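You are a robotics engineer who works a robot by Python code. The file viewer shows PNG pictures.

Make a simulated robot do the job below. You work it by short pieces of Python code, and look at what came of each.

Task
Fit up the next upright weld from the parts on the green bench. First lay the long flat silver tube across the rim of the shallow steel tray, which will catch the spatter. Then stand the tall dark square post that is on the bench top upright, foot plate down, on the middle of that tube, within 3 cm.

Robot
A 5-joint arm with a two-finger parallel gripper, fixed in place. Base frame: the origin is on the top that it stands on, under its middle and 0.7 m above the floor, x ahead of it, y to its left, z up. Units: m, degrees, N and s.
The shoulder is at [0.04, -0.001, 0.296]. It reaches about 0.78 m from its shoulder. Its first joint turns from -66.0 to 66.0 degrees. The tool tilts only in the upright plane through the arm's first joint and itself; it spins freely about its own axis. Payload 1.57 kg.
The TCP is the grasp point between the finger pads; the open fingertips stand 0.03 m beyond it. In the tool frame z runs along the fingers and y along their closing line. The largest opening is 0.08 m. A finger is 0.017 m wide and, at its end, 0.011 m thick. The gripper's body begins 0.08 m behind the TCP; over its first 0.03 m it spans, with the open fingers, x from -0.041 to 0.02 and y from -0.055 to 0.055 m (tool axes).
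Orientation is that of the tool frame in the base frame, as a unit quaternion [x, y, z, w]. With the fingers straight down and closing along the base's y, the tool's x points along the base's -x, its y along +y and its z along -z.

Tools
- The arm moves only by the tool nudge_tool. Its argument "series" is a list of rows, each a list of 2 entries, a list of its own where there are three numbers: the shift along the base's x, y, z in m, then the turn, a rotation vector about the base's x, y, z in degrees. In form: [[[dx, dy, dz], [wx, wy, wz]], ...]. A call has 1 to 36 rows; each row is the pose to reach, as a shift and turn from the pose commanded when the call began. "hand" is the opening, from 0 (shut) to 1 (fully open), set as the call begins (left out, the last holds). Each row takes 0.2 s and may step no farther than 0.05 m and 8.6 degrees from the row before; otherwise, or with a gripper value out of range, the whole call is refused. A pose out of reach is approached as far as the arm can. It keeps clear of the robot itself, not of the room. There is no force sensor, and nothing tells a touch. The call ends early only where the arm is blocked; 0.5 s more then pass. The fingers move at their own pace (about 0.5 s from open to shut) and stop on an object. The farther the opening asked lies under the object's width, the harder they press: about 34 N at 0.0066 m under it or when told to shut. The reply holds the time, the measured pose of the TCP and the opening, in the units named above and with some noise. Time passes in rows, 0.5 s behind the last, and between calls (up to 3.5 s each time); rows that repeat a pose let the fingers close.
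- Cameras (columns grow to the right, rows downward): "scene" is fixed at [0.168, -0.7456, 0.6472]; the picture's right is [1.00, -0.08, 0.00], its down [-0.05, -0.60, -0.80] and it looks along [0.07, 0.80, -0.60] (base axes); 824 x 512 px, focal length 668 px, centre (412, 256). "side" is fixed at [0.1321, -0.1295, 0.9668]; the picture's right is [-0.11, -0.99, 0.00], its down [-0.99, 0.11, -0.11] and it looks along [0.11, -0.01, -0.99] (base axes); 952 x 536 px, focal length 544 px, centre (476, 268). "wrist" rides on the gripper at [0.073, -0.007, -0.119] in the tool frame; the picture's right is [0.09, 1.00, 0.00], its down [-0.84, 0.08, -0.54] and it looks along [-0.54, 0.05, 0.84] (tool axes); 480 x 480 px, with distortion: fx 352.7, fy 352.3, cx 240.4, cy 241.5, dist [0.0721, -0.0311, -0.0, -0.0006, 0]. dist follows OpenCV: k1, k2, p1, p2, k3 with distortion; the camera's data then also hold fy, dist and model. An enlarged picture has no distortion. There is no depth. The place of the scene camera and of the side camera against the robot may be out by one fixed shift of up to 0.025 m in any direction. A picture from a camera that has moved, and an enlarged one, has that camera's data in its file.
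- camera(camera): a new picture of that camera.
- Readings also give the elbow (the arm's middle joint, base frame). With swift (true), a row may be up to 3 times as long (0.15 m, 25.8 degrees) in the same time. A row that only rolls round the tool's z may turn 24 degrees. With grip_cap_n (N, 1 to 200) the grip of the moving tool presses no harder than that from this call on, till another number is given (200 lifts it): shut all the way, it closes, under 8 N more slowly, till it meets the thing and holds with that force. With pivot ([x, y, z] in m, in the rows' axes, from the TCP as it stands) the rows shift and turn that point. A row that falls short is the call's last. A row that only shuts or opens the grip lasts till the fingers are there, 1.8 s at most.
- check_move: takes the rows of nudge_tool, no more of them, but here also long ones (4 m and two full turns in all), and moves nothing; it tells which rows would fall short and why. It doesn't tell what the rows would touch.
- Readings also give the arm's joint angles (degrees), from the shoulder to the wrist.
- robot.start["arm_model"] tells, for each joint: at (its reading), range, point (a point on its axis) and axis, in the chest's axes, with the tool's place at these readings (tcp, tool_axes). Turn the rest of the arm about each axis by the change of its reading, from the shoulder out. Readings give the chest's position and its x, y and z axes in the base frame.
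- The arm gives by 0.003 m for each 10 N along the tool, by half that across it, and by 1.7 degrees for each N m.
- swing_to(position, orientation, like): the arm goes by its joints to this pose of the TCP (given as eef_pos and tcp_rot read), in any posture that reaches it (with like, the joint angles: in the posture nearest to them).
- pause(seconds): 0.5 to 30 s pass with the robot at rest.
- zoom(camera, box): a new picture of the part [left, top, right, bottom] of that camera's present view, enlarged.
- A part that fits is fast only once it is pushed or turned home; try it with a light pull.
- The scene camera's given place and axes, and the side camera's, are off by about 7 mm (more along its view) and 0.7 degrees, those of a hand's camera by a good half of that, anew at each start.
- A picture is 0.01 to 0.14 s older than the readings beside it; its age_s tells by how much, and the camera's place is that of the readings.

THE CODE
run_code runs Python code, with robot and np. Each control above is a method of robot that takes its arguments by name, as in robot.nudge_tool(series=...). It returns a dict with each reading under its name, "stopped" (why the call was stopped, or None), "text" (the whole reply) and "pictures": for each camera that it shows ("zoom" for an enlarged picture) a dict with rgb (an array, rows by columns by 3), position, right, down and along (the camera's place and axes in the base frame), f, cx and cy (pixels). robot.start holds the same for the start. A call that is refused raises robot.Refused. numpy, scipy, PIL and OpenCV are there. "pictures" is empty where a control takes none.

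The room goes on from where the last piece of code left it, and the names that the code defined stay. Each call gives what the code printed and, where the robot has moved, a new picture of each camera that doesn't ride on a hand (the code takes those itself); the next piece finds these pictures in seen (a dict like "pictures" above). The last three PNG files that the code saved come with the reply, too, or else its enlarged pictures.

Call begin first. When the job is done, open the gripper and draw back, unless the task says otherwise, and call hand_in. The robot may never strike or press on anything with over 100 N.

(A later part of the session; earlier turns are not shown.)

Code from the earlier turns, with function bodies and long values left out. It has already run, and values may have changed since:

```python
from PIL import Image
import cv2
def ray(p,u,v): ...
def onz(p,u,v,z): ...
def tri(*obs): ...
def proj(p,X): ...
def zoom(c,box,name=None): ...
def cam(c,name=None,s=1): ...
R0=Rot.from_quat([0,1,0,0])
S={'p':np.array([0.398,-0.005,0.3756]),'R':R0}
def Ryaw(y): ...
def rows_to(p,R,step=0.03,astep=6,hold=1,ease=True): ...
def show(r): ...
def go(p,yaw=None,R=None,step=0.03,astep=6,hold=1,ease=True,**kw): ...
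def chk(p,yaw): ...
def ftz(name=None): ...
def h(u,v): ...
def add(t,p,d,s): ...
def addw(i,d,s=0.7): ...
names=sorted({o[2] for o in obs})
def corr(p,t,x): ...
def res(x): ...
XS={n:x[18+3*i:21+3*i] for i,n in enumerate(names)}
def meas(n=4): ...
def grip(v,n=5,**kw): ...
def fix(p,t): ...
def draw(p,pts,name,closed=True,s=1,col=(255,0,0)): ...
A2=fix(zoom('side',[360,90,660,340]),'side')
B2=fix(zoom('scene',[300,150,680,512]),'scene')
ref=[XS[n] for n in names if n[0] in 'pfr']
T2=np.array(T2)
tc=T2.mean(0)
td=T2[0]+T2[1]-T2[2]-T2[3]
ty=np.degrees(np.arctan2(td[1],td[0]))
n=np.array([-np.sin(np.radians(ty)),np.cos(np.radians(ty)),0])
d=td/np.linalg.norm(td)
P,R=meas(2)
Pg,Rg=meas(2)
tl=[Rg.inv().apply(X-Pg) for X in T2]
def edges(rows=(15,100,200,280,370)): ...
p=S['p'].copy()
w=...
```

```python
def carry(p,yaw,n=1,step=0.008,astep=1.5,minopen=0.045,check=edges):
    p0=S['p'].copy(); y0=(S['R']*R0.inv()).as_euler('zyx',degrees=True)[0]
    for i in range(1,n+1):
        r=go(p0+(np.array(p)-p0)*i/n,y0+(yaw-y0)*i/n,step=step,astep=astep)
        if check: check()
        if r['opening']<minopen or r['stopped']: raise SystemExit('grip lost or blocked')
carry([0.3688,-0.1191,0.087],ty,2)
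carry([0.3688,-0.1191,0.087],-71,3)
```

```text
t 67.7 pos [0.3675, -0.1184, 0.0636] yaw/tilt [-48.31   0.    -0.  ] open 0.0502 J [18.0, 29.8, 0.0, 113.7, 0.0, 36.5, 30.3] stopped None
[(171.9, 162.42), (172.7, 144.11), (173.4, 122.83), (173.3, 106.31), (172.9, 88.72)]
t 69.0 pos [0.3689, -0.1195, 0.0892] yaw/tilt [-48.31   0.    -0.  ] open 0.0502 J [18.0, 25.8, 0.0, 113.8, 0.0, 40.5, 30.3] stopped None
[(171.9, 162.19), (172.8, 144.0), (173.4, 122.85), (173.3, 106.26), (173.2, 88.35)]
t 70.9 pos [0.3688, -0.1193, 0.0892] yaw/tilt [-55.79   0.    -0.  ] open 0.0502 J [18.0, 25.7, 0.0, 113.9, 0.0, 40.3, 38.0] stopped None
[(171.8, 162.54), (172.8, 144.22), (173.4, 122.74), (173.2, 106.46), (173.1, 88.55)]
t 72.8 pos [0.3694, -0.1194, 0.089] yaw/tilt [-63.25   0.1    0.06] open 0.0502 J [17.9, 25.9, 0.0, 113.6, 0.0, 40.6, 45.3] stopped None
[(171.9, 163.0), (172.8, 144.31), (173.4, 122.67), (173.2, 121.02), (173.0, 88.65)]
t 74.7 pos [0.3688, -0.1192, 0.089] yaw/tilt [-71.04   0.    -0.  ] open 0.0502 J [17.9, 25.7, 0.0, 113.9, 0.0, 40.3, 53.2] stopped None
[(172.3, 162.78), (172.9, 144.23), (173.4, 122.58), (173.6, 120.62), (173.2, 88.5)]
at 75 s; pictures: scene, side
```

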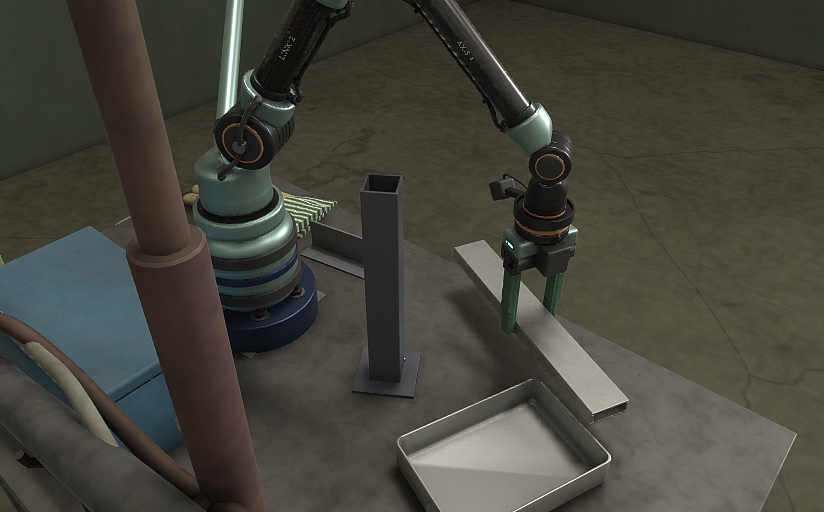

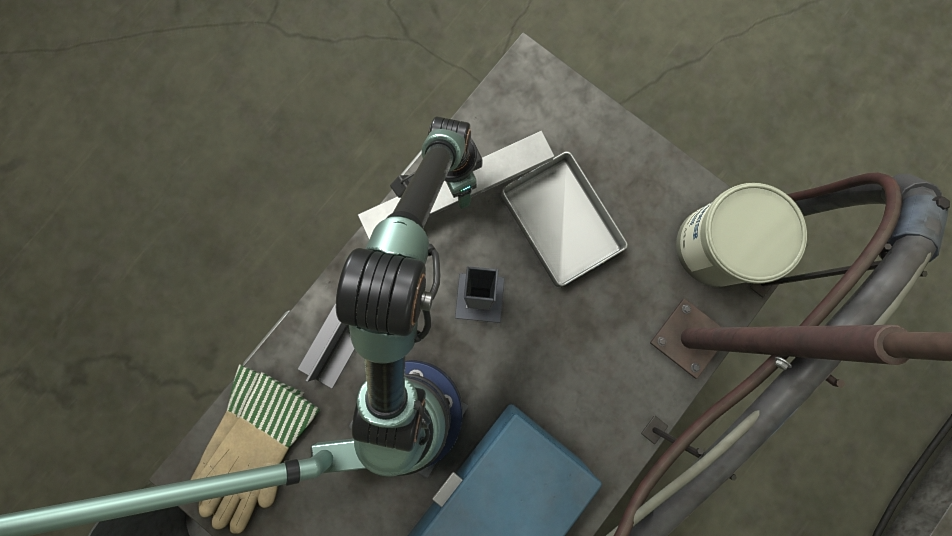

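```python
carry([0.3135,-0.3015,0.087],-71,4)
P,R=meas(2)
T=[P+R.apply(t) for t in tl]; print(np.array(T))
Z=fix(zoom('scene',[330,300,700,512]),'scene'); draw(Z,T,'a.png')
Z=fix(zoom('side',[400,110,700,340]),'side'); draw(Z,T,'b.png')
w=cam('wrist','c.png',2)
```

```text
t 76.9 pos [0.3563, -0.1658, 0.088] yaw/tilt [-71.04   0.    -0.  ] open 0.0502 J [25.0, 26.5, 0.0, 112.6, 0.0, 40.9, 46.1] stopped None
[(171.9, 163.18), (172.8, 144.36), (173.4, 122.65), (174.1, 105.64), (172.9, 88.74)]
t 79.0 pos [0.341, -0.211, 0.0889] yaw/tilt [-71.04   0.    -0.  ] open 0.0502 J [31.7, 27.8, 0.0, 110.4, 0.0, 41.7, 39.4] stopped None
[(171.9, 163.22), (172.8, 144.31), (173.4, 122.66), (173.4, 106.33), (173.1, 88.52)]
t 81.1 pos [0.3274, -0.2575, 0.0871] yaw/tilt [-71.04   0.    -0.  ] open 0.0502 J [38.1, 30.5, 0.0, 106.2, 0.0, 43.3, 33.0] stopped None
[(171.9, 163.2), (172.7, 144.54), (173.4, 122.58), (173.4, 120.86), (173.0, 88.57)]
t 83.2 pos [0.3138, -0.3022, 0.0887] yaw/tilt [-71.04   0.    -0.  ] open 0.0502 J [43.9, 33.6, 0.0, 100.7, 0.0, 45.7, 27.2] stopped None
[(172.2, 162.85), (173.3, 143.56), (173.4, 122.43), (173.4, 106.38), (173.0, 88.58)]
mean [ 0.3138 -0.3024  0.0886] cmd [ 0.3135 -0.3015  0.087 ] diff [ 0.0003 -0.0009  0.0016] ypr [-71.0354   0.      -0.    ] open 0.0502
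[[ 0.392  -0.455   0.0763]
 [ 0.3448 -0.4709  0.0753]
 [ 0.2354 -0.1508  0.076 ]
 [ 0.2826 -0.1343  0.0756]]
at 84 s; pictures: scene, side, a.png, b.png, c.png
```

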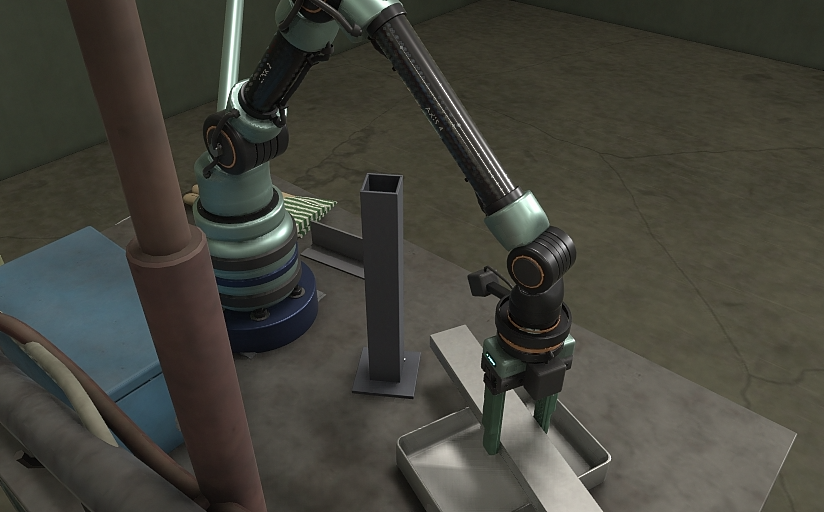

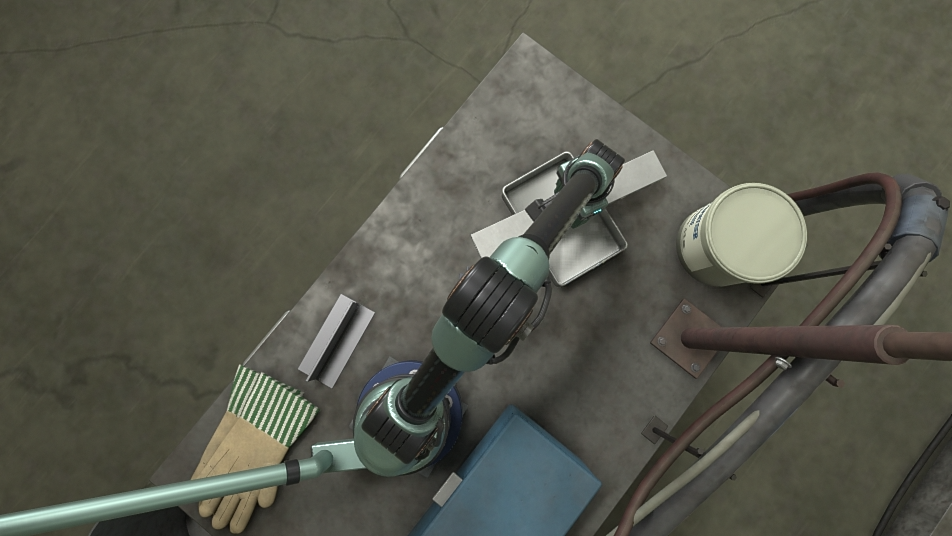

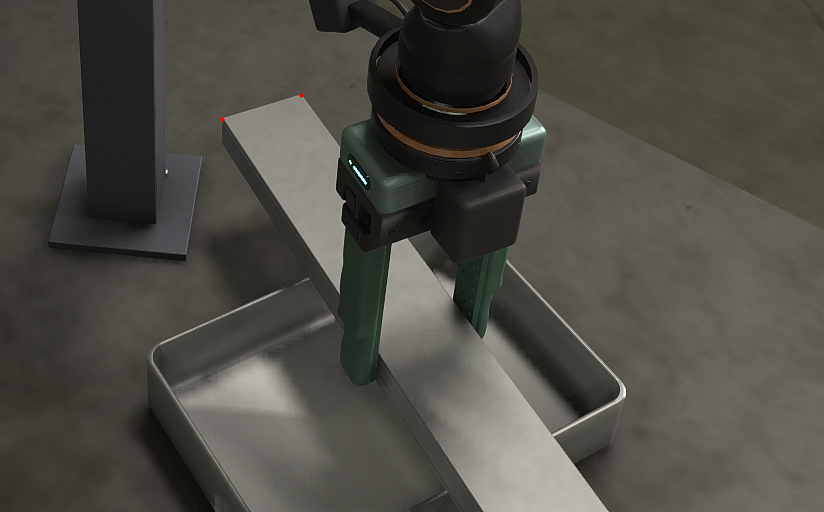

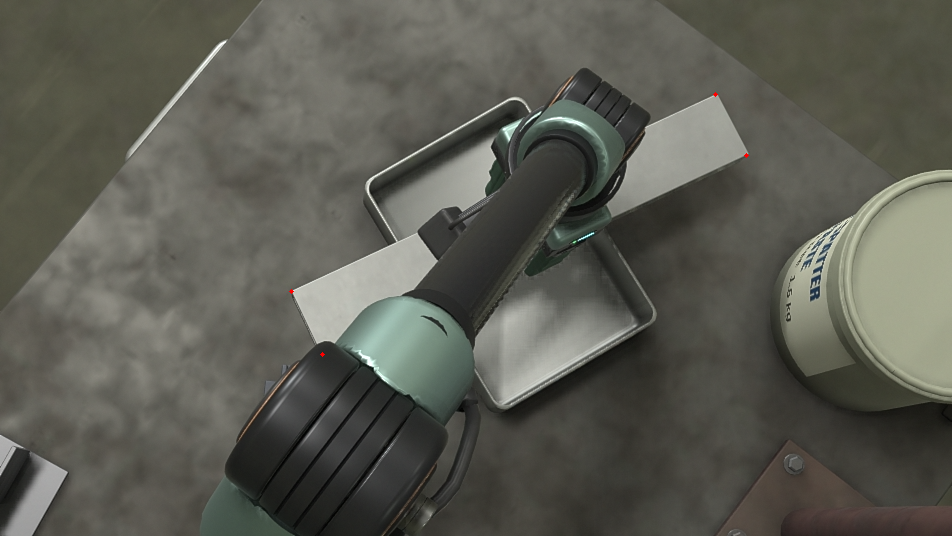

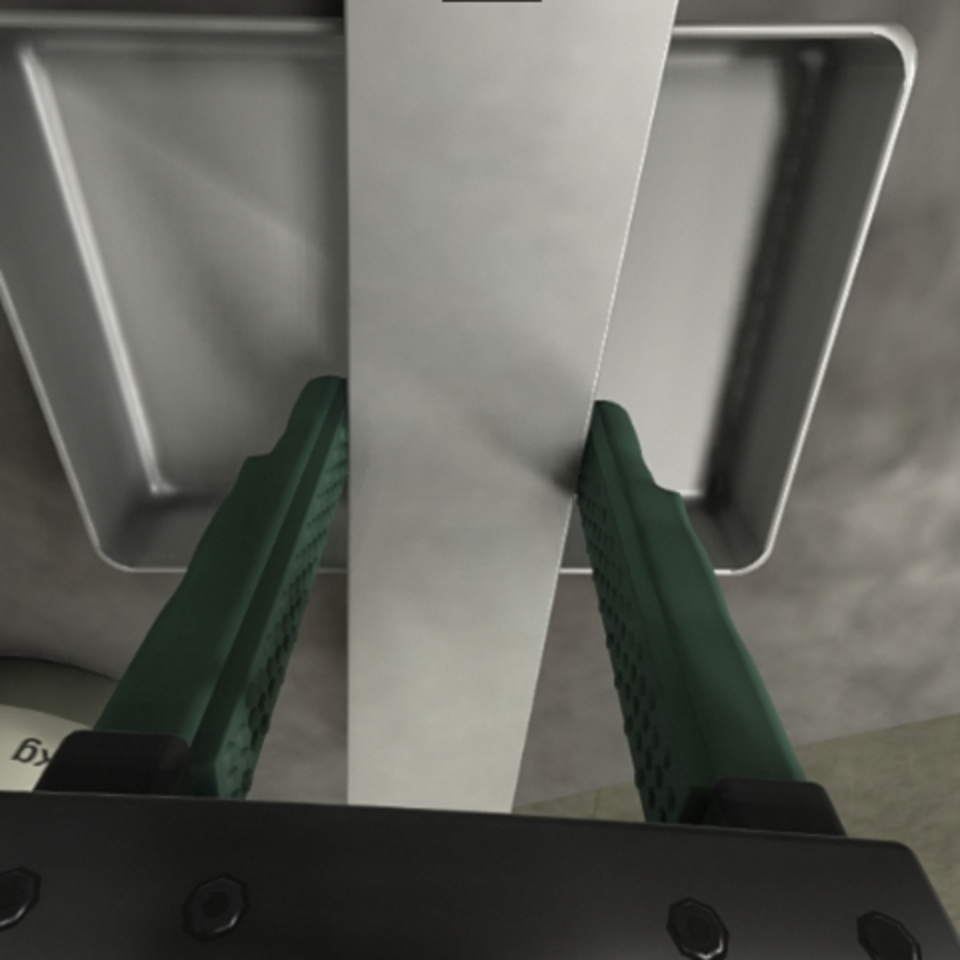

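```python
for z in (0.075,0.072,0.0705,0.069,0.068):
    r=go([0.3138,-0.3015,z],step=0.003)
    P,R=meas(1)
edges()
Z=fix(zoom('scene',[400,330,640,512],'a.png'),'scene')
```

```text
t 85.9 pos [0.3148, -0.3013, 0.0762] yaw/tilt [-71.04   0.    -0.  ] open 0.0502 J [43.8, 35.4, 0.0, 100.7, 0.0, 43.9, 27.3] stopped None
mean [ 0.3149 -0.3014  0.0764] cmd [ 0.3138 -0.3015  0.075 ] diff [0.0011 0.0001 0.0014] ypr [-71.0354   0.      -0.    ] open 0.0502
t 87.1 pos [0.3138, -0.3015, 0.0722] yaw/tilt [-71.04   0.    -0.  ] open 0.0502 J [43.9, 35.8, 0.0, 100.7, 0.0, 43.5, 27.2] stopped None
mean [ 0.3139 -0.3014  0.0723] cmd [ 0.3138 -0.3015  0.072 ] diff [0.0001 0.0001 0.0003] ypr [-71.0354   0.      -0.    ] open 0.0502
t 88.2 pos [0.3137, -0.3016, 0.0706] yaw/tilt [-71.04   0.    -0.  ] open 0.0502 J [43.8, 36.0, 0.0, 100.7, 0.0, 43.3, 27.2] stopped None
mean [ 0.3138 -0.3017  0.0707] cmd [ 0.3138 -0.3015  0.0705] diff [ 0.     -0.0002  0.0002] ypr [-71.0354   0.      -0.    ] open 0.0502
t 89.2 pos [0.3138, -0.3017, 0.0703] yaw/tilt [-71.04   0.    -0.  ] open 0.0502 J [43.8, 36.2, 0.0, 100.6, 0.0, 43.3, 27.2] stopped None
mean [ 0.3138 -0.3017  0.0703] cmd [ 0.3138 -0.3015  0.069 ] diff [ 0.     -0.0002  0.0013] ypr [-71.0354   0.      -0.    ] open 0.0502
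t 90.2 pos [0.3138, -0.3017, 0.0702] yaw/tilt [-71.04   0.    -0.  ] open 0.0502 J [43.8, 36.1, 0.0, 100.6, 0.0, 43.3, 27.2] stopped None
mean [ 0.3138 -0.3017  0.0702] cmd [ 0.3138 -0.3015  0.068 ] diff [ 0.     -0.0002  0.0022] ypr [-71.0354   0.      -0.    ] open 0.0502
[(172.2, 162.63), (173.2, 143.67), (173.4, 122.45), (173.5, 106.3), (173.0, 88.62)]
at 91 s; pictures: scene, side, a.png
```

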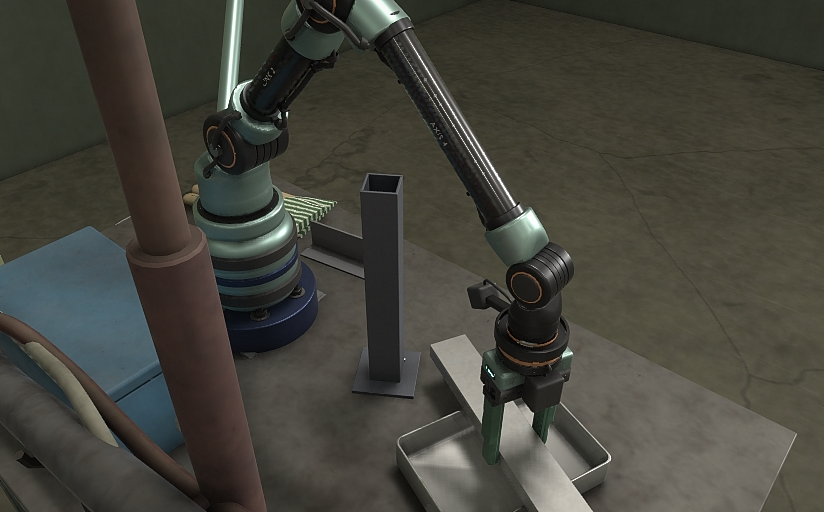

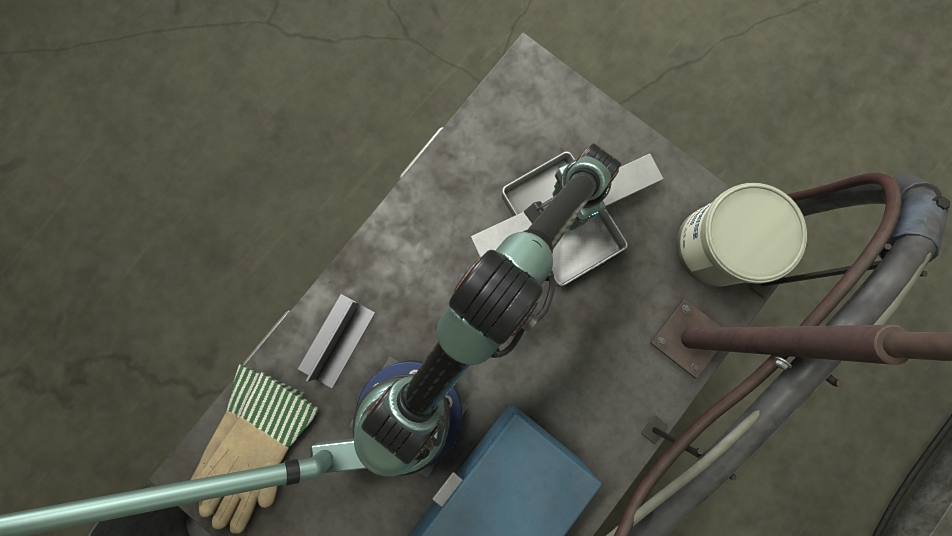

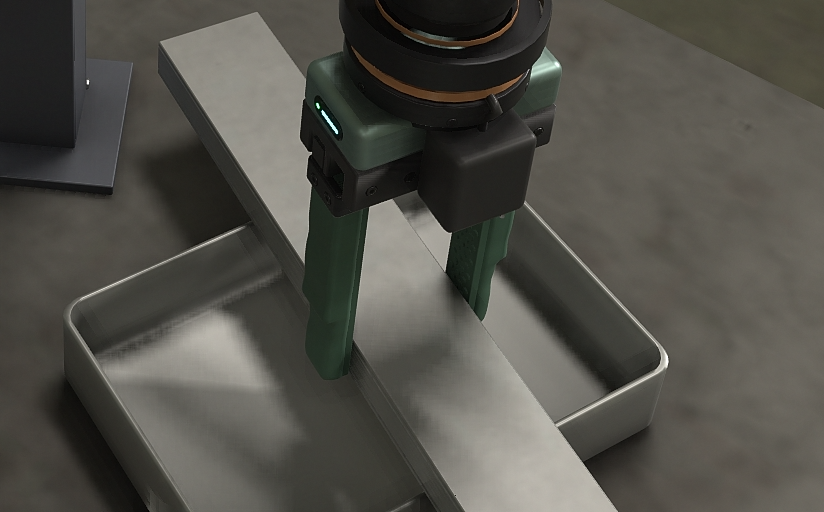

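```python
r=go([0.3138,-0.3015,0.0688],step=0.003)
r=grip(0.70,4); r=grip(1.0,3)
r=go([0.3138,-0.3015,0.14],step=0.012)
r=go([0.305,-0.28,0.38],step=0.03)
w6=fix(cam('wrist','c.png',2),'w')
r=go([0.36,-0.03,0.39],-30)
A3=fix(zoom('side',[430,120,700,340],'a.png'),'side'); B3=fix(zoom('scene',[330,300,700,512],'b.png'),'scene')
```

```text
t 91.2 pos [0.3138, -0.3017, 0.0702] yaw/tilt [-71.04   0.    -0.  ] open 0.0502 J [43.8, 36.1, 0.0, 100.6, 0.0, 43.3, 27.2] stopped None
t 92.4 pos [0.3151, -0.3027, 0.0695] yaw/tilt [-71.04   0.    -0.  ] open 0.0558 J [43.8, 36.4, 0.0, 100.5, 0.0, 43.1, 27.2] stopped None
t 93.4 pos [0.3151, -0.3026, 0.0695] yaw/tilt [-71.04   0.    -0.  ] open 0.0799 J [43.8, 36.4, 0.0, 100.5, 0.0, 43.1, 27.2] stopped None
t 95.5 pos [0.3154, -0.302, 0.1401] yaw/tilt [-71.04   0.    -0.  ] open 0.0799 J [43.8, 26.9, 0.0, 99.2, 0.0, 53.9, 27.3] stopped None
t 98.4 pos [0.3053, -0.2818, 0.3809] yaw/tilt [-71.04   0.    -0.  ] open 0.0799 J [42.7, 11.8, 0.0, 72.8, 0.0, 95.4, 28.4] stopped None
t 101.4 pos [0.3593, -0.0304, 0.3897] yaw/tilt [-29.66  -0.11  -0.03] open 0.0799 J [4.8, -0.5, 0.0, 85.3, 0.0, 95.1, 25.1] stopped None
at 101 s; pictures: scene, side, c.png, a.png, b.png
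```

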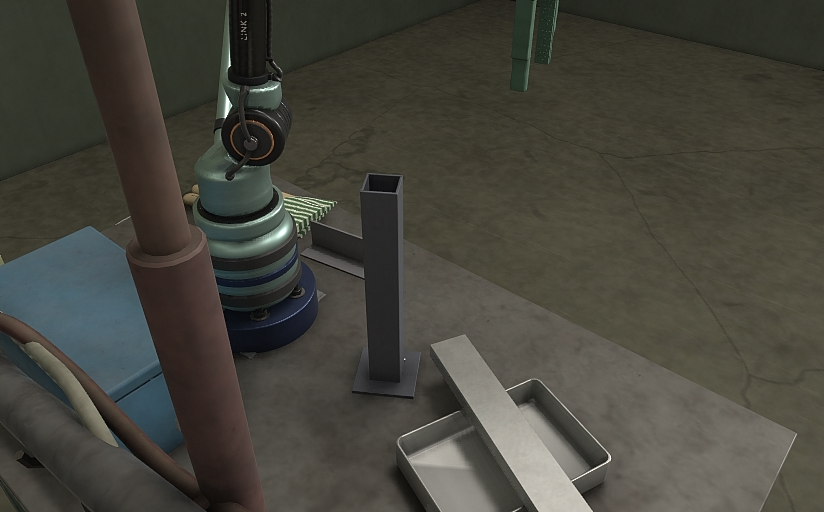

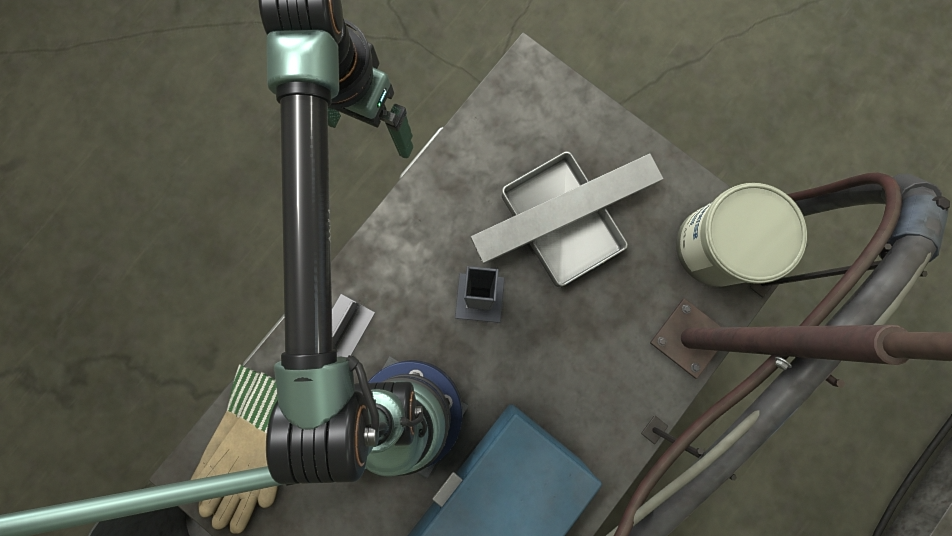

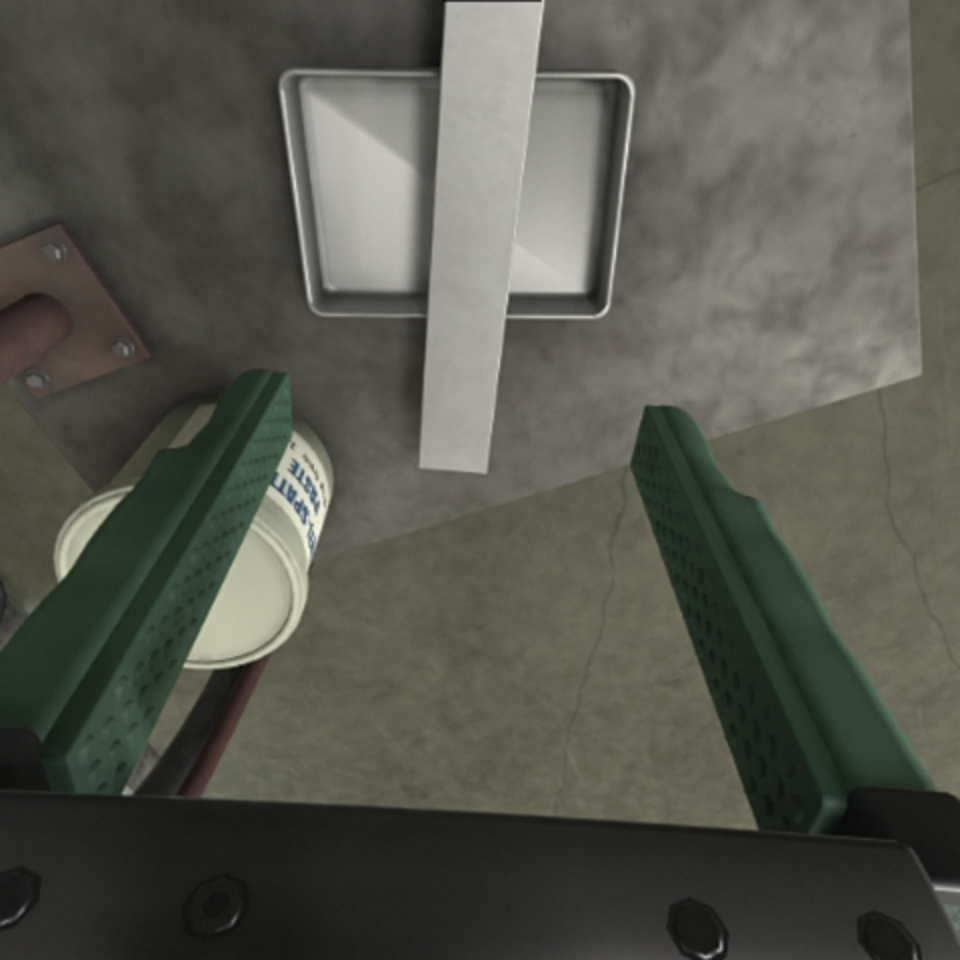

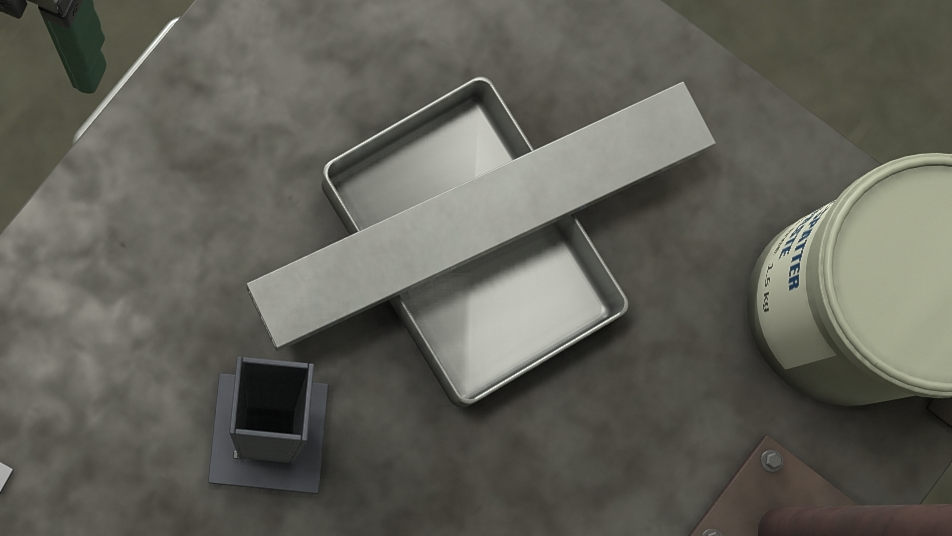

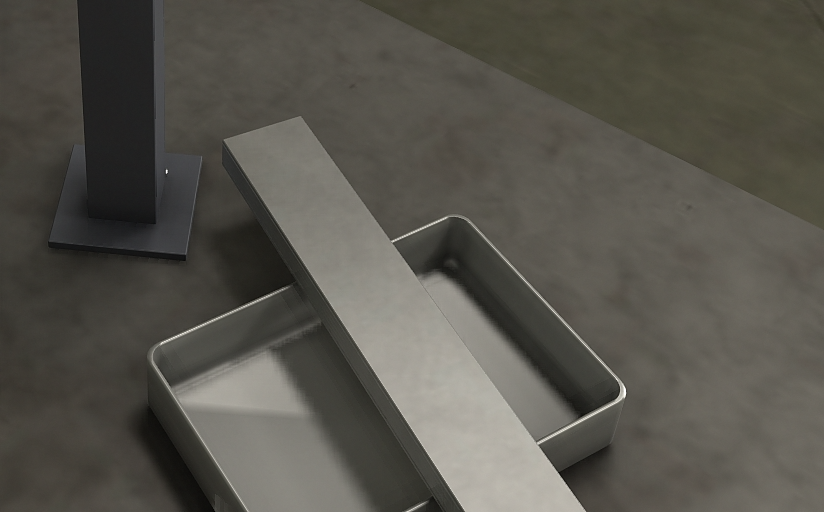

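```python
print(tri((A3,248,283),(B3,301,116)),tri((A3,277,347),(B3,223,140)),tri((A3,683,82),(w6,*h(487,473))),tri((A3,716,143),(w6,*h(420,467))))
T3=np.array([onz(A3,*a,0.0587) for a in [(683,82),(716,143),(277,347),(248,283)]]); print(T3)
tc3=T3.mean(0); td=T3[0]+T3[1]-T3[2]-T3[3]; ty3=np.degrees(np.arctan2(td[1],td[0])); print(tc3,ty3,np.linalg.norm(td)/2)
chk([0.182,-0.1387,0.39],-101.5);chk([0.182,-0.1387,0.25],-101.5);chk([0.314,-0.302,0.31],-71)
r=go([0.27,-0.10,0.39],-70)
r=go([0.1815,-0.138,0.39],-101.5)
r=go([0.1815,-0.138,0.345],-101.5,step=0.015)
P,R=meas(2)
PT=[XS[k] for k in ['ppp','ppm','pmm','pmp']]; FO=[XS[k] for k in ['fpp','fpm','fmm','fmp']]
w=fix(cam('wrist'),'w'); draw(w,PT+FO,'a.png',s=2)
Z=zoom('scene',[290,90,480,220],'b.png')
```

```text
(array([ 0.2829, -0.1355,  0.0601]), [0.0001, 0.0001]) (array([ 0.2364, -0.1505,  0.0594]), [0.0002, 0.0002]) (array([ 0.3931, -0.4578,  0.0545]), [0.0001, 0.0001]) (array([ 0.3467, -0.4748,  0.0527]), [0.0005, 0.0005])
[[ 0.392  -0.4563  0.0587]
 [ 0.3458 -0.4728  0.0587]
 [ 0.2366 -0.1505  0.0587]
 [ 0.2833 -0.1355  0.0587]]
[ 0.3144 -0.3038  0.0587] -71.28068135229097 0.33946300655736694
[0.182, -0.1387, 0.39] -101.5 every row is in reach
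[0.182, -0.1387, 0.25] -101.5 every row is in reach
[0.314, -0.302, 0.31] -71 every row is in reach
t 104.1 pos [0.2712, -0.1006, 0.3903] yaw/tilt [-69.8   -0.09  -0.07] open 0.0799 J [20.4, -16.2, 0.0, 100.2, 0.0, 96.1, 49.5] stopped None
t 106.1 pos [0.182, -0.1386, 0.3906] yaw/tilt [-101.77   -0.14   -0.18] open 0.0799 J [37.2, -29.6, 0.0, 110.0, 0.0, 99.4, 64.5] stopped None
t 107.4 pos [0.1816, -0.1384, 0.3456] yaw/tilt [-101.61   -0.14   -0.18] open 0.0799 J [37.3, -31.5, 0.0, 119.8, 0.0, 91.5, 64.4] stopped None
mean [ 0.1816 -0.1383  0.3459] cmd [ 0.1815 -0.138   0.345 ] diff [ 0.0001 -0.0003  0.001 ] ypr [-101.6068   -0.1448   -0.1776] open 0.0799
at 108 s; pictures: scene, side, a.png, b.png
```

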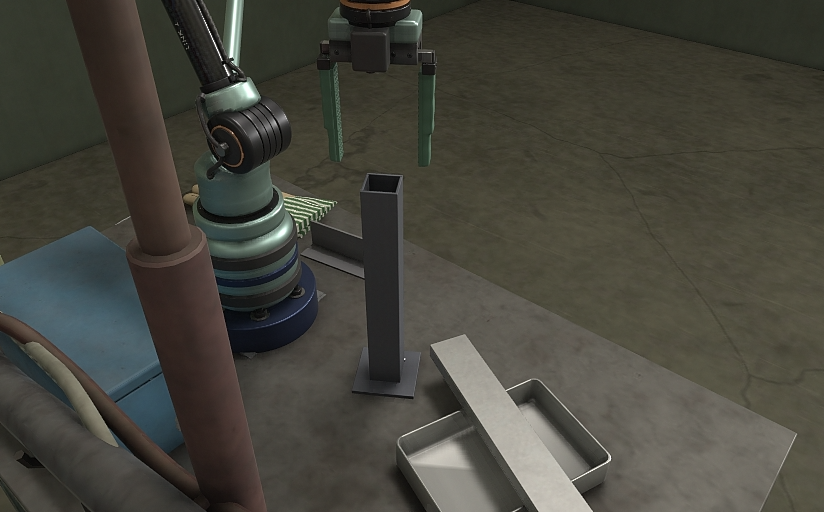

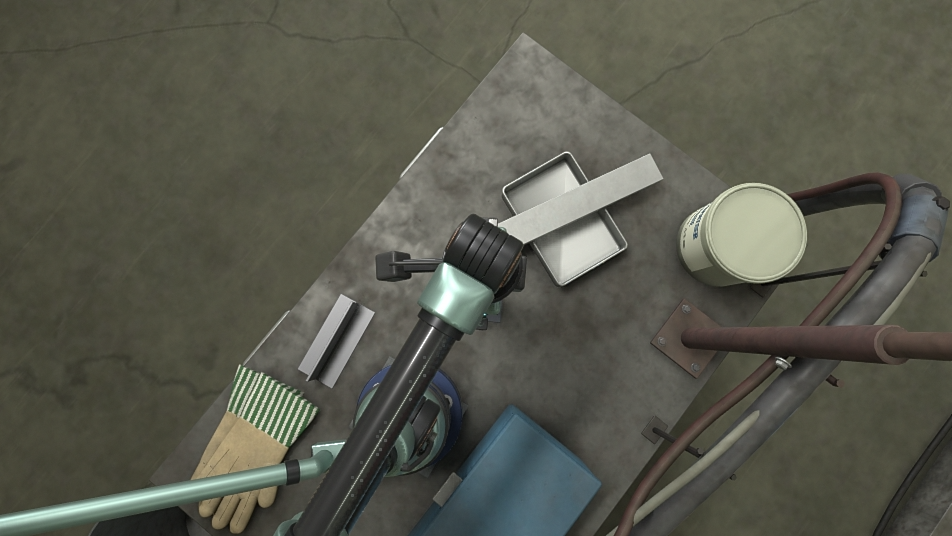

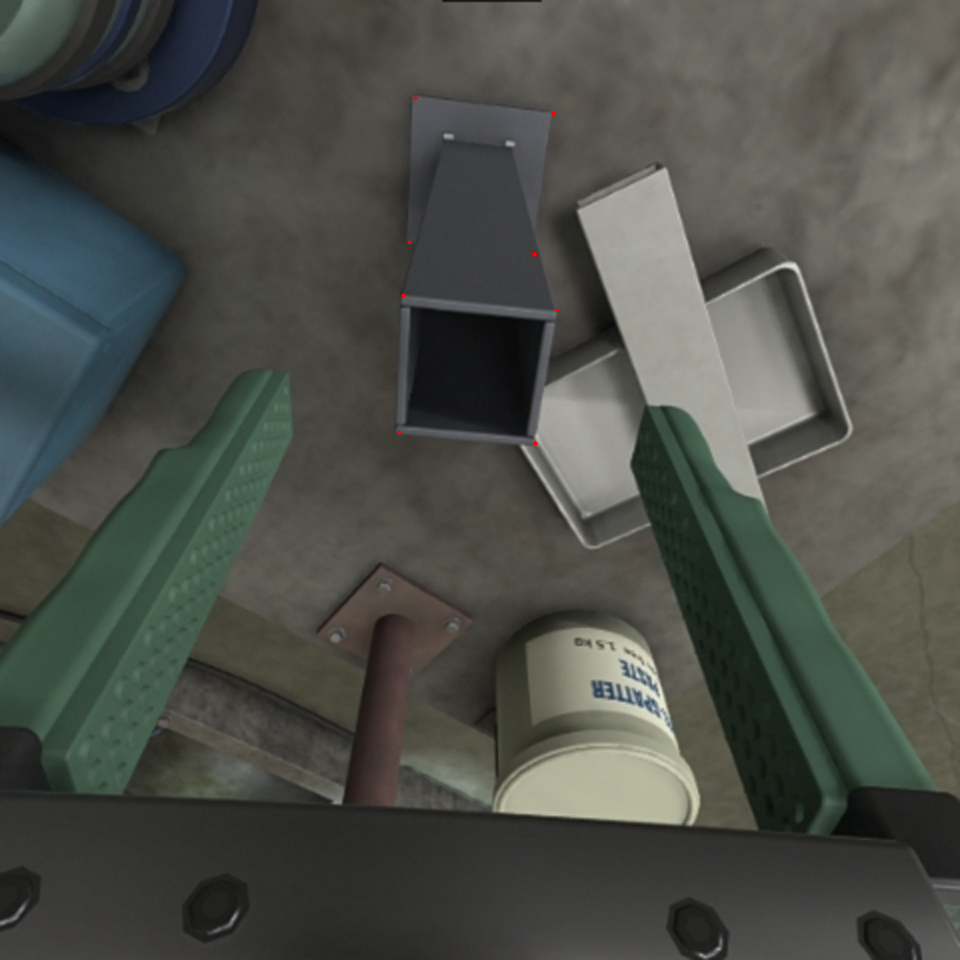

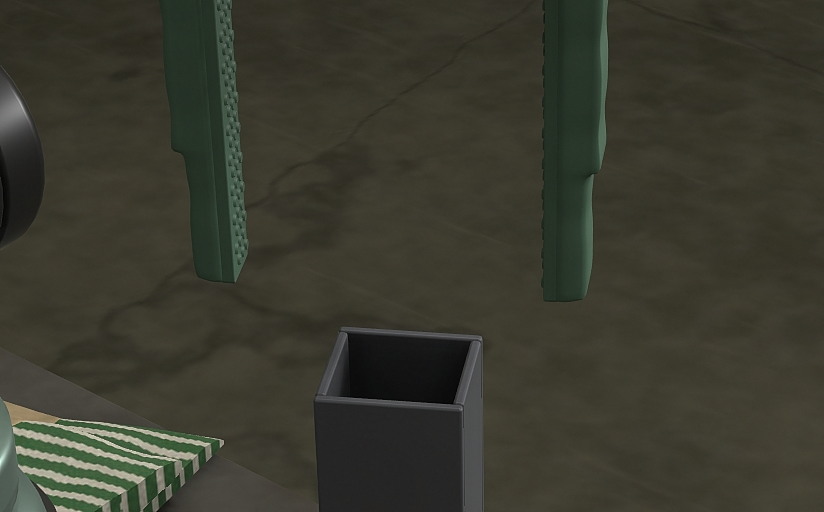

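```python
r=go([0.1817,-0.1381,0.249],-101.4,step=0.012)
r=grip(0.6,4)
P,R=meas(2)
w=fix(cam('wrist'),'w'); draw(w,PT+FO,'a.png',s=2)
Z=zoom('scene',[300,130,470,240],'b.png')
```

```text
t 111.4 pos [0.1826, -0.1394, 0.2498] yaw/tilt [-101.61   -0.14   -0.18] open 0.0799 J [37.2, -29.9, 0.0, 137.0, 0.0, 72.7, 64.4] stopped None
t 112.8 pos [0.1826, -0.1395, 0.2498] yaw/tilt [-101.61   -0.07   -0.09] open 0.048 J [37.2, -29.9, 0.0, 137.0, 0.0, 72.7, 64.4] stopped None
mean [ 0.1826 -0.1395  0.2498] cmd [ 0.1817 -0.1381  0.249 ] diff [ 0.0009 -0.0014  0.0008] ypr [-101.6067   -0.1086   -0.1332] open 0.048
at 114 s; pictures: scene, side, a.png, b.png
```

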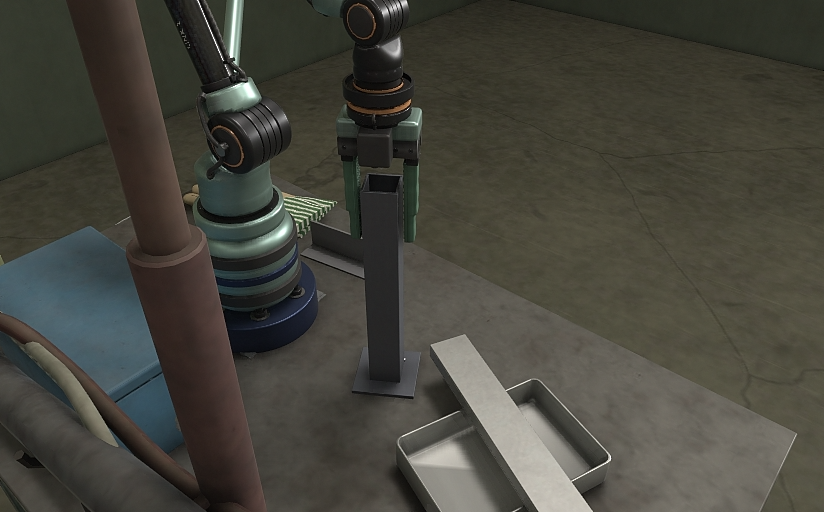

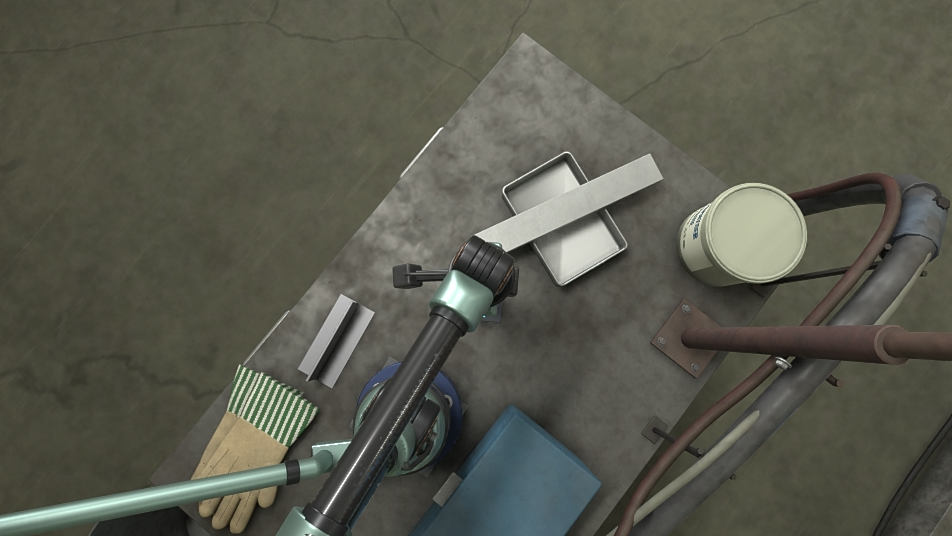

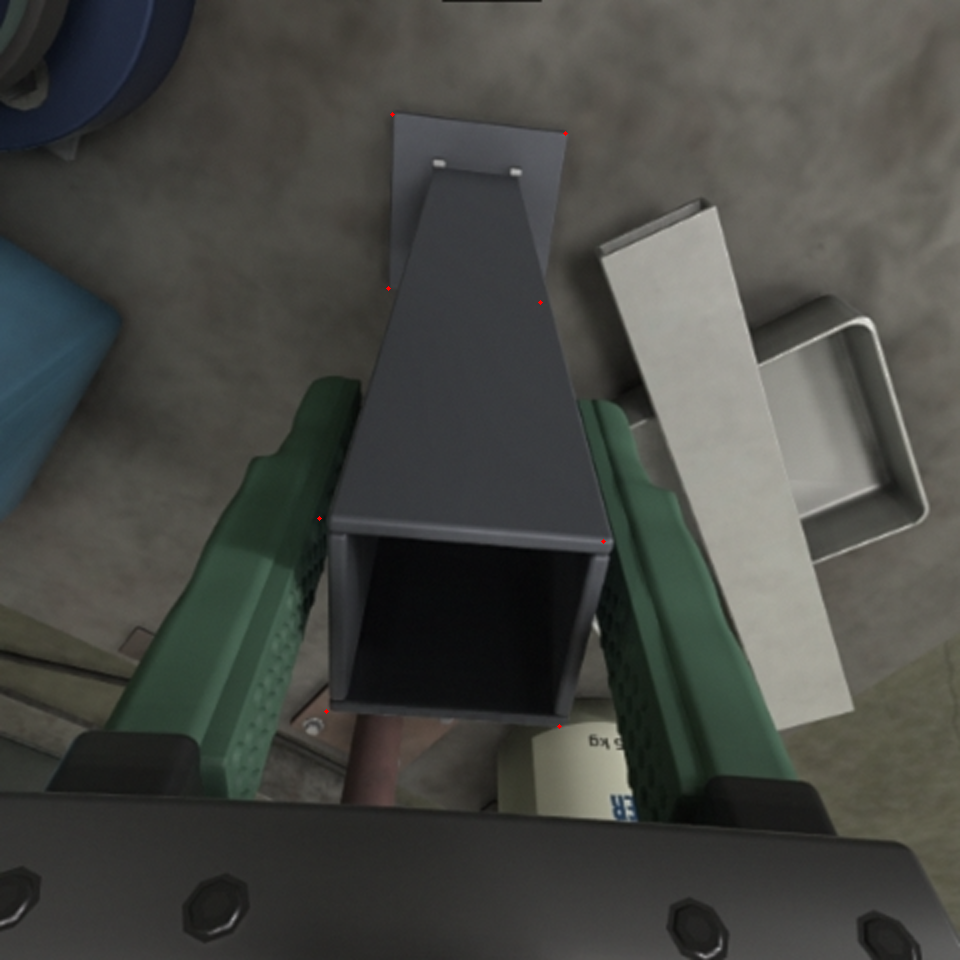

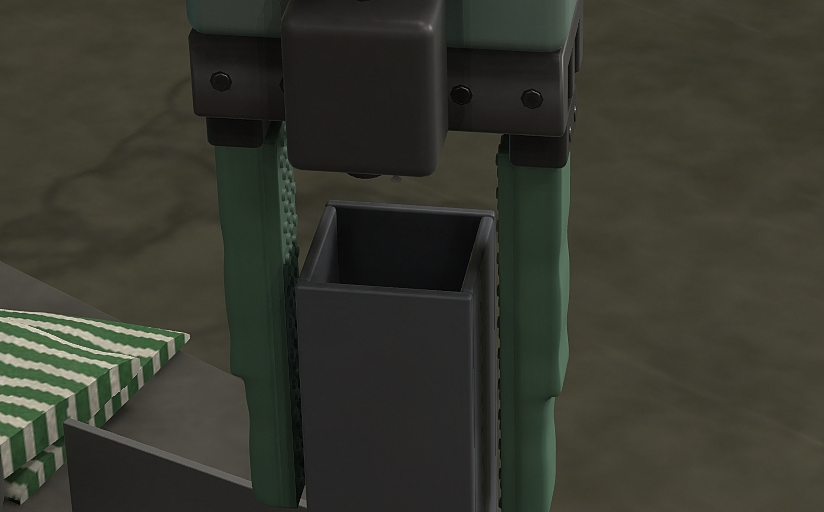

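```python
r=grip(0.53,3); r=grip(0.0,6)
Pp,Rp=meas(2)
pl=[Rp.inv().apply(X-Pp) for X in PT+FO]
g0=cam('wrist')['rgb'].astype(np.float32).mean(2)
def track(g,box,m=12):
    l,t,rr,b=box; tpl=g0[t:b,l:rr]; sr=g[t-m:b+m,l-m:rr+m]
    c=cv2.matchTemplate(sr,tpl,cv2.TM_CCOEFF_NORMED); j,i=np.unravel_index(c.argmax(),c.shape)
    def sub(a,b,c_): return 0.5*(a-c_)/(a-2*b+c_)
    dx=sub(*c[j,i-1:i+2]) if 0<i<2*m else 0; dy=sub(*c[j-1:j+2,i]) if 0<j<2*m else 0
    return [round(float(v),2) for v in (i-m+dx,j-m+dy,c.max())]
def pchk():
    g=cam('wrist')['rgb'].astype(np.float32).mean(2)
    print('   top',track(g,(168,250,300,290)),'foot',track(g,(208,72,268,96)))
p=S['p'].copy(); p[2]+=0.012
r=go(p,step=0.003); pchk()
for i in range(3):
    show(robot.pause(seconds=2)); pchk()
P,R=meas(1)
Z=fix(zoom('scene',[280,130,520,420]),'scene'); draw(Z,[P+R.apply(t) for t in pl],'b.png')
w=cam('wrist','a.png',2)
```

```text
t 114.8 pos [0.1826, -0.1395, 0.2498] yaw/tilt [-101.61   -0.07   -0.09] open 0.0418 J [37.2, -29.9, 0.0, 137.0, 0.0, 72.7, 64.4] stopped None
t 116.4 pos [0.1826, -0.1395, 0.2498] yaw/tilt [-101.45    0.     -0.  ] open 0.0399 J [37.2, -29.7, 0.0, 136.9, 0.0, 72.8, 64.3] stopped None
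mean [ 0.1826 -0.1395  0.2498] cmd [ 0.1817 -0.1381  0.249 ] diff [ 0.0009 -0.0014  0.0008] ypr [-101.4454    0.       -0.    ] open 0.0399
t 119.3 pos [0.1821, -0.1402, 0.2623] yaw/tilt [-101.2    0.    -0. ] open 0.0399 J [37.4, -30.5, 0.0, 135.1, 0.0, 75.4, 63.9] stopped None
   top [-0.1, 0.03, 1.0] foot [0.13, -0.11, 0.99]
t 121.3 pos [0.1821, -0.1402, 0.2625] yaw/tilt [-101.2    0.    -0. ] open 0.0399 J [37.3, -30.5, 0.0, 135.1, 0.0, 75.4, 63.9] stopped None
   top [-0.1, 0.02, 1.0] foot [0.13, -0.1, 0.99]
t 123.3 pos [0.1821, -0.1402, 0.2625] yaw/tilt [-101.2    0.    -0. ] open 0.0399 J [37.3, -30.5, 0.0, 135.1, 0.0, 75.4, 63.9] stopped None
   top [-0.1, 0.02, 1.0] foot [0.13, -0.11, 0.99]
t 125.3 pos [0.1821, -0.1402, 0.2625] yaw/tilt [-101.2    0.    -0. ] open 0.0399 J [37.4, -30.5, 0.0, 135.1, 0.0, 75.4, 63.9] stopped None
   top [-0.09, 0.01, 1.0] foot [0.13, -0.11, 0.99]
mean [ 0.1821 -0.1402  0.2625] cmd [ 0.1817 -0.1381  0.261 ] diff [ 0.0004 -0.0021  0.0015] ypr [-101.1955    0.       -0.    ] open 0.0399
at 126 s; pictures: scene, side, b.png, a.png
```

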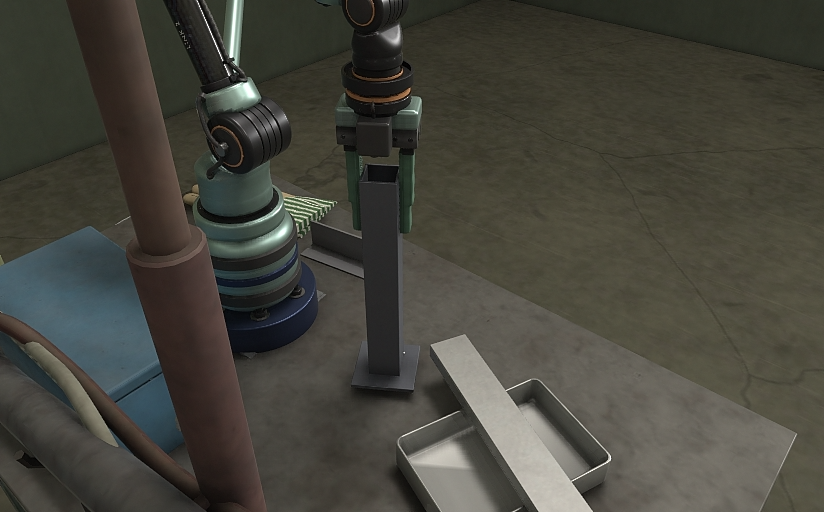

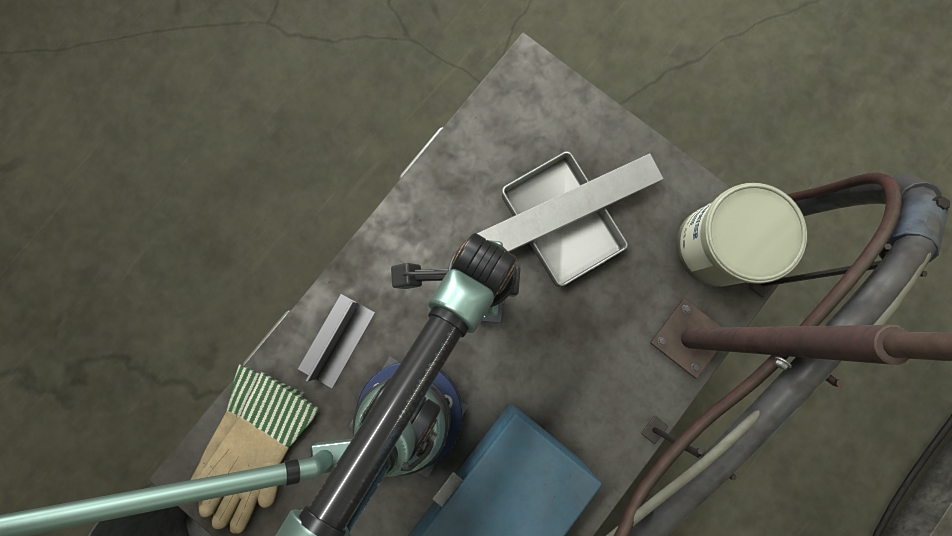

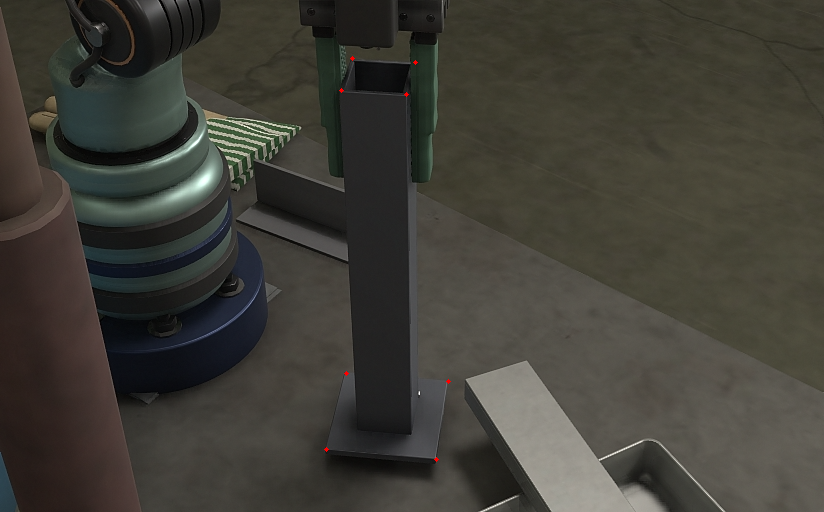

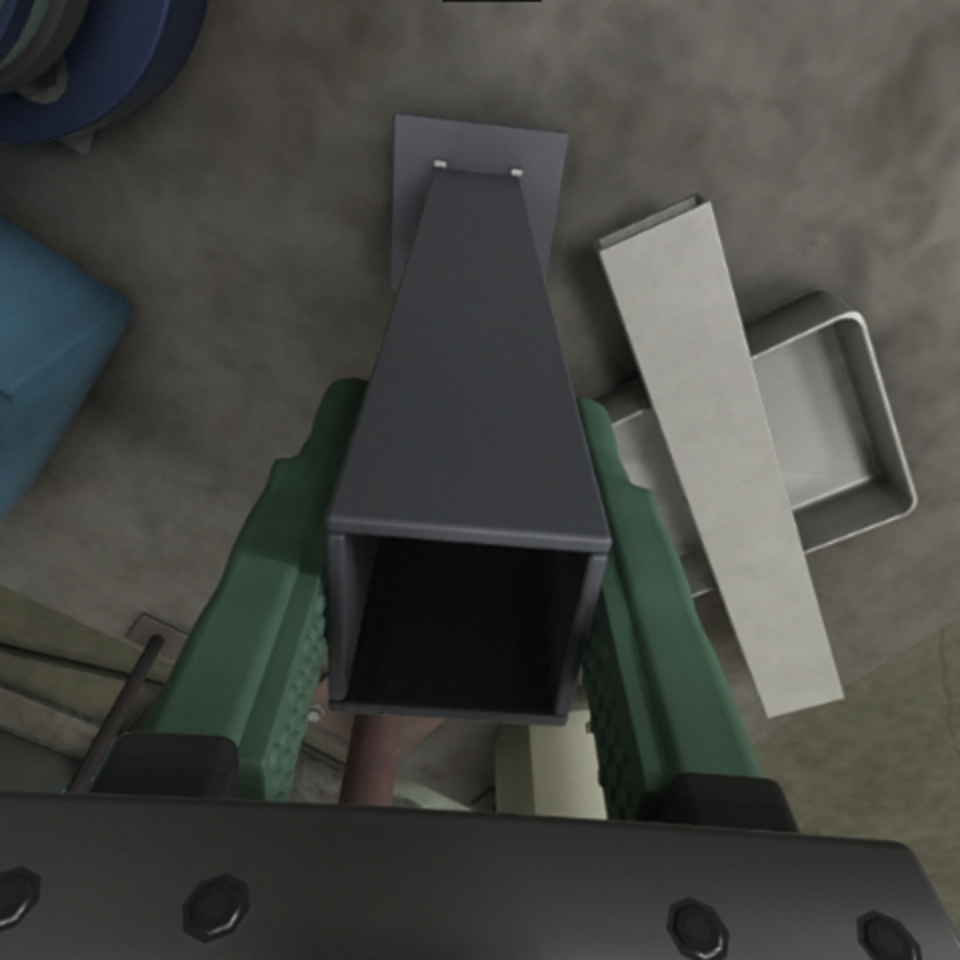

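```python
carry([0.177,-0.138,0.285],-101.4,1,step=0.006,minopen=0.036,check=pchk)
carry([0.177,-0.138,0.325],-101.4,1,step=0.006,minopen=0.036,check=pchk)
carry([0.177,-0.138,0.325],ty3,2,astep=2,minopen=0.036,check=pchk)
P,R=meas(1)
Z=fix(zoom('scene',[280,60,560,420]),'scene'); draw(Z,[P+R.apply(t) for t in pl],'b.png')
w=cam('wrist','a.png',2)
```

```text
t 127.6 pos [0.1771, -0.1383, 0.2854] yaw/tilt [-101.2    0.    -0. ] open 0.0399 J [38.1, -32.3, 0.0, 131.7, 0.0, 80.5, 63.2] stopped None
   top [-0.03, 0.01, 1.0] foot [0.14, -0.12, 0.99]
t 130.1 pos [0.1772, -0.1394, 0.3271] yaw/tilt [-101.2    0.    -0. ] open 0.0399 J [38.1, -32.3, 0.0, 124.1, 0.0, 88.2, 63.1] stopped None
   top [-0.08, 0.02, 1.0] foot [0.14, -0.12, 0.99]
t 132.8 pos [0.1771, -0.1386, 0.3251] yaw/tilt [-86.6    0.32  -0.01] open 0.0399 J [38.0, -32.3, 0.0, 124.1, 0.0, 88.3, 48.6] stopped None
   top [0.19, 0.21, 0.98] foot [0.35, -0.05, 0.96]
t 135.5 pos [0.1778, -0.1394, 0.3255] yaw/tilt [-71.2   0.   -0. ] open 0.0399 J [38.0, -32.5, 0.0, 124.1, 0.0, 88.3, 33.4] stopped None
   top [-0.28, 0.46, 0.94] foot [0.25, -0.02, 0.89]
mean [ 0.1779 -0.1394  0.3255] cmd [ 0.177 -0.138  0.325] diff [ 0.0009 -0.0014  0.0005] ypr [-71.1953   0.      -0.    ] open 0.0399
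at 136 s; pictures: scene, side, b.png, a.png
```

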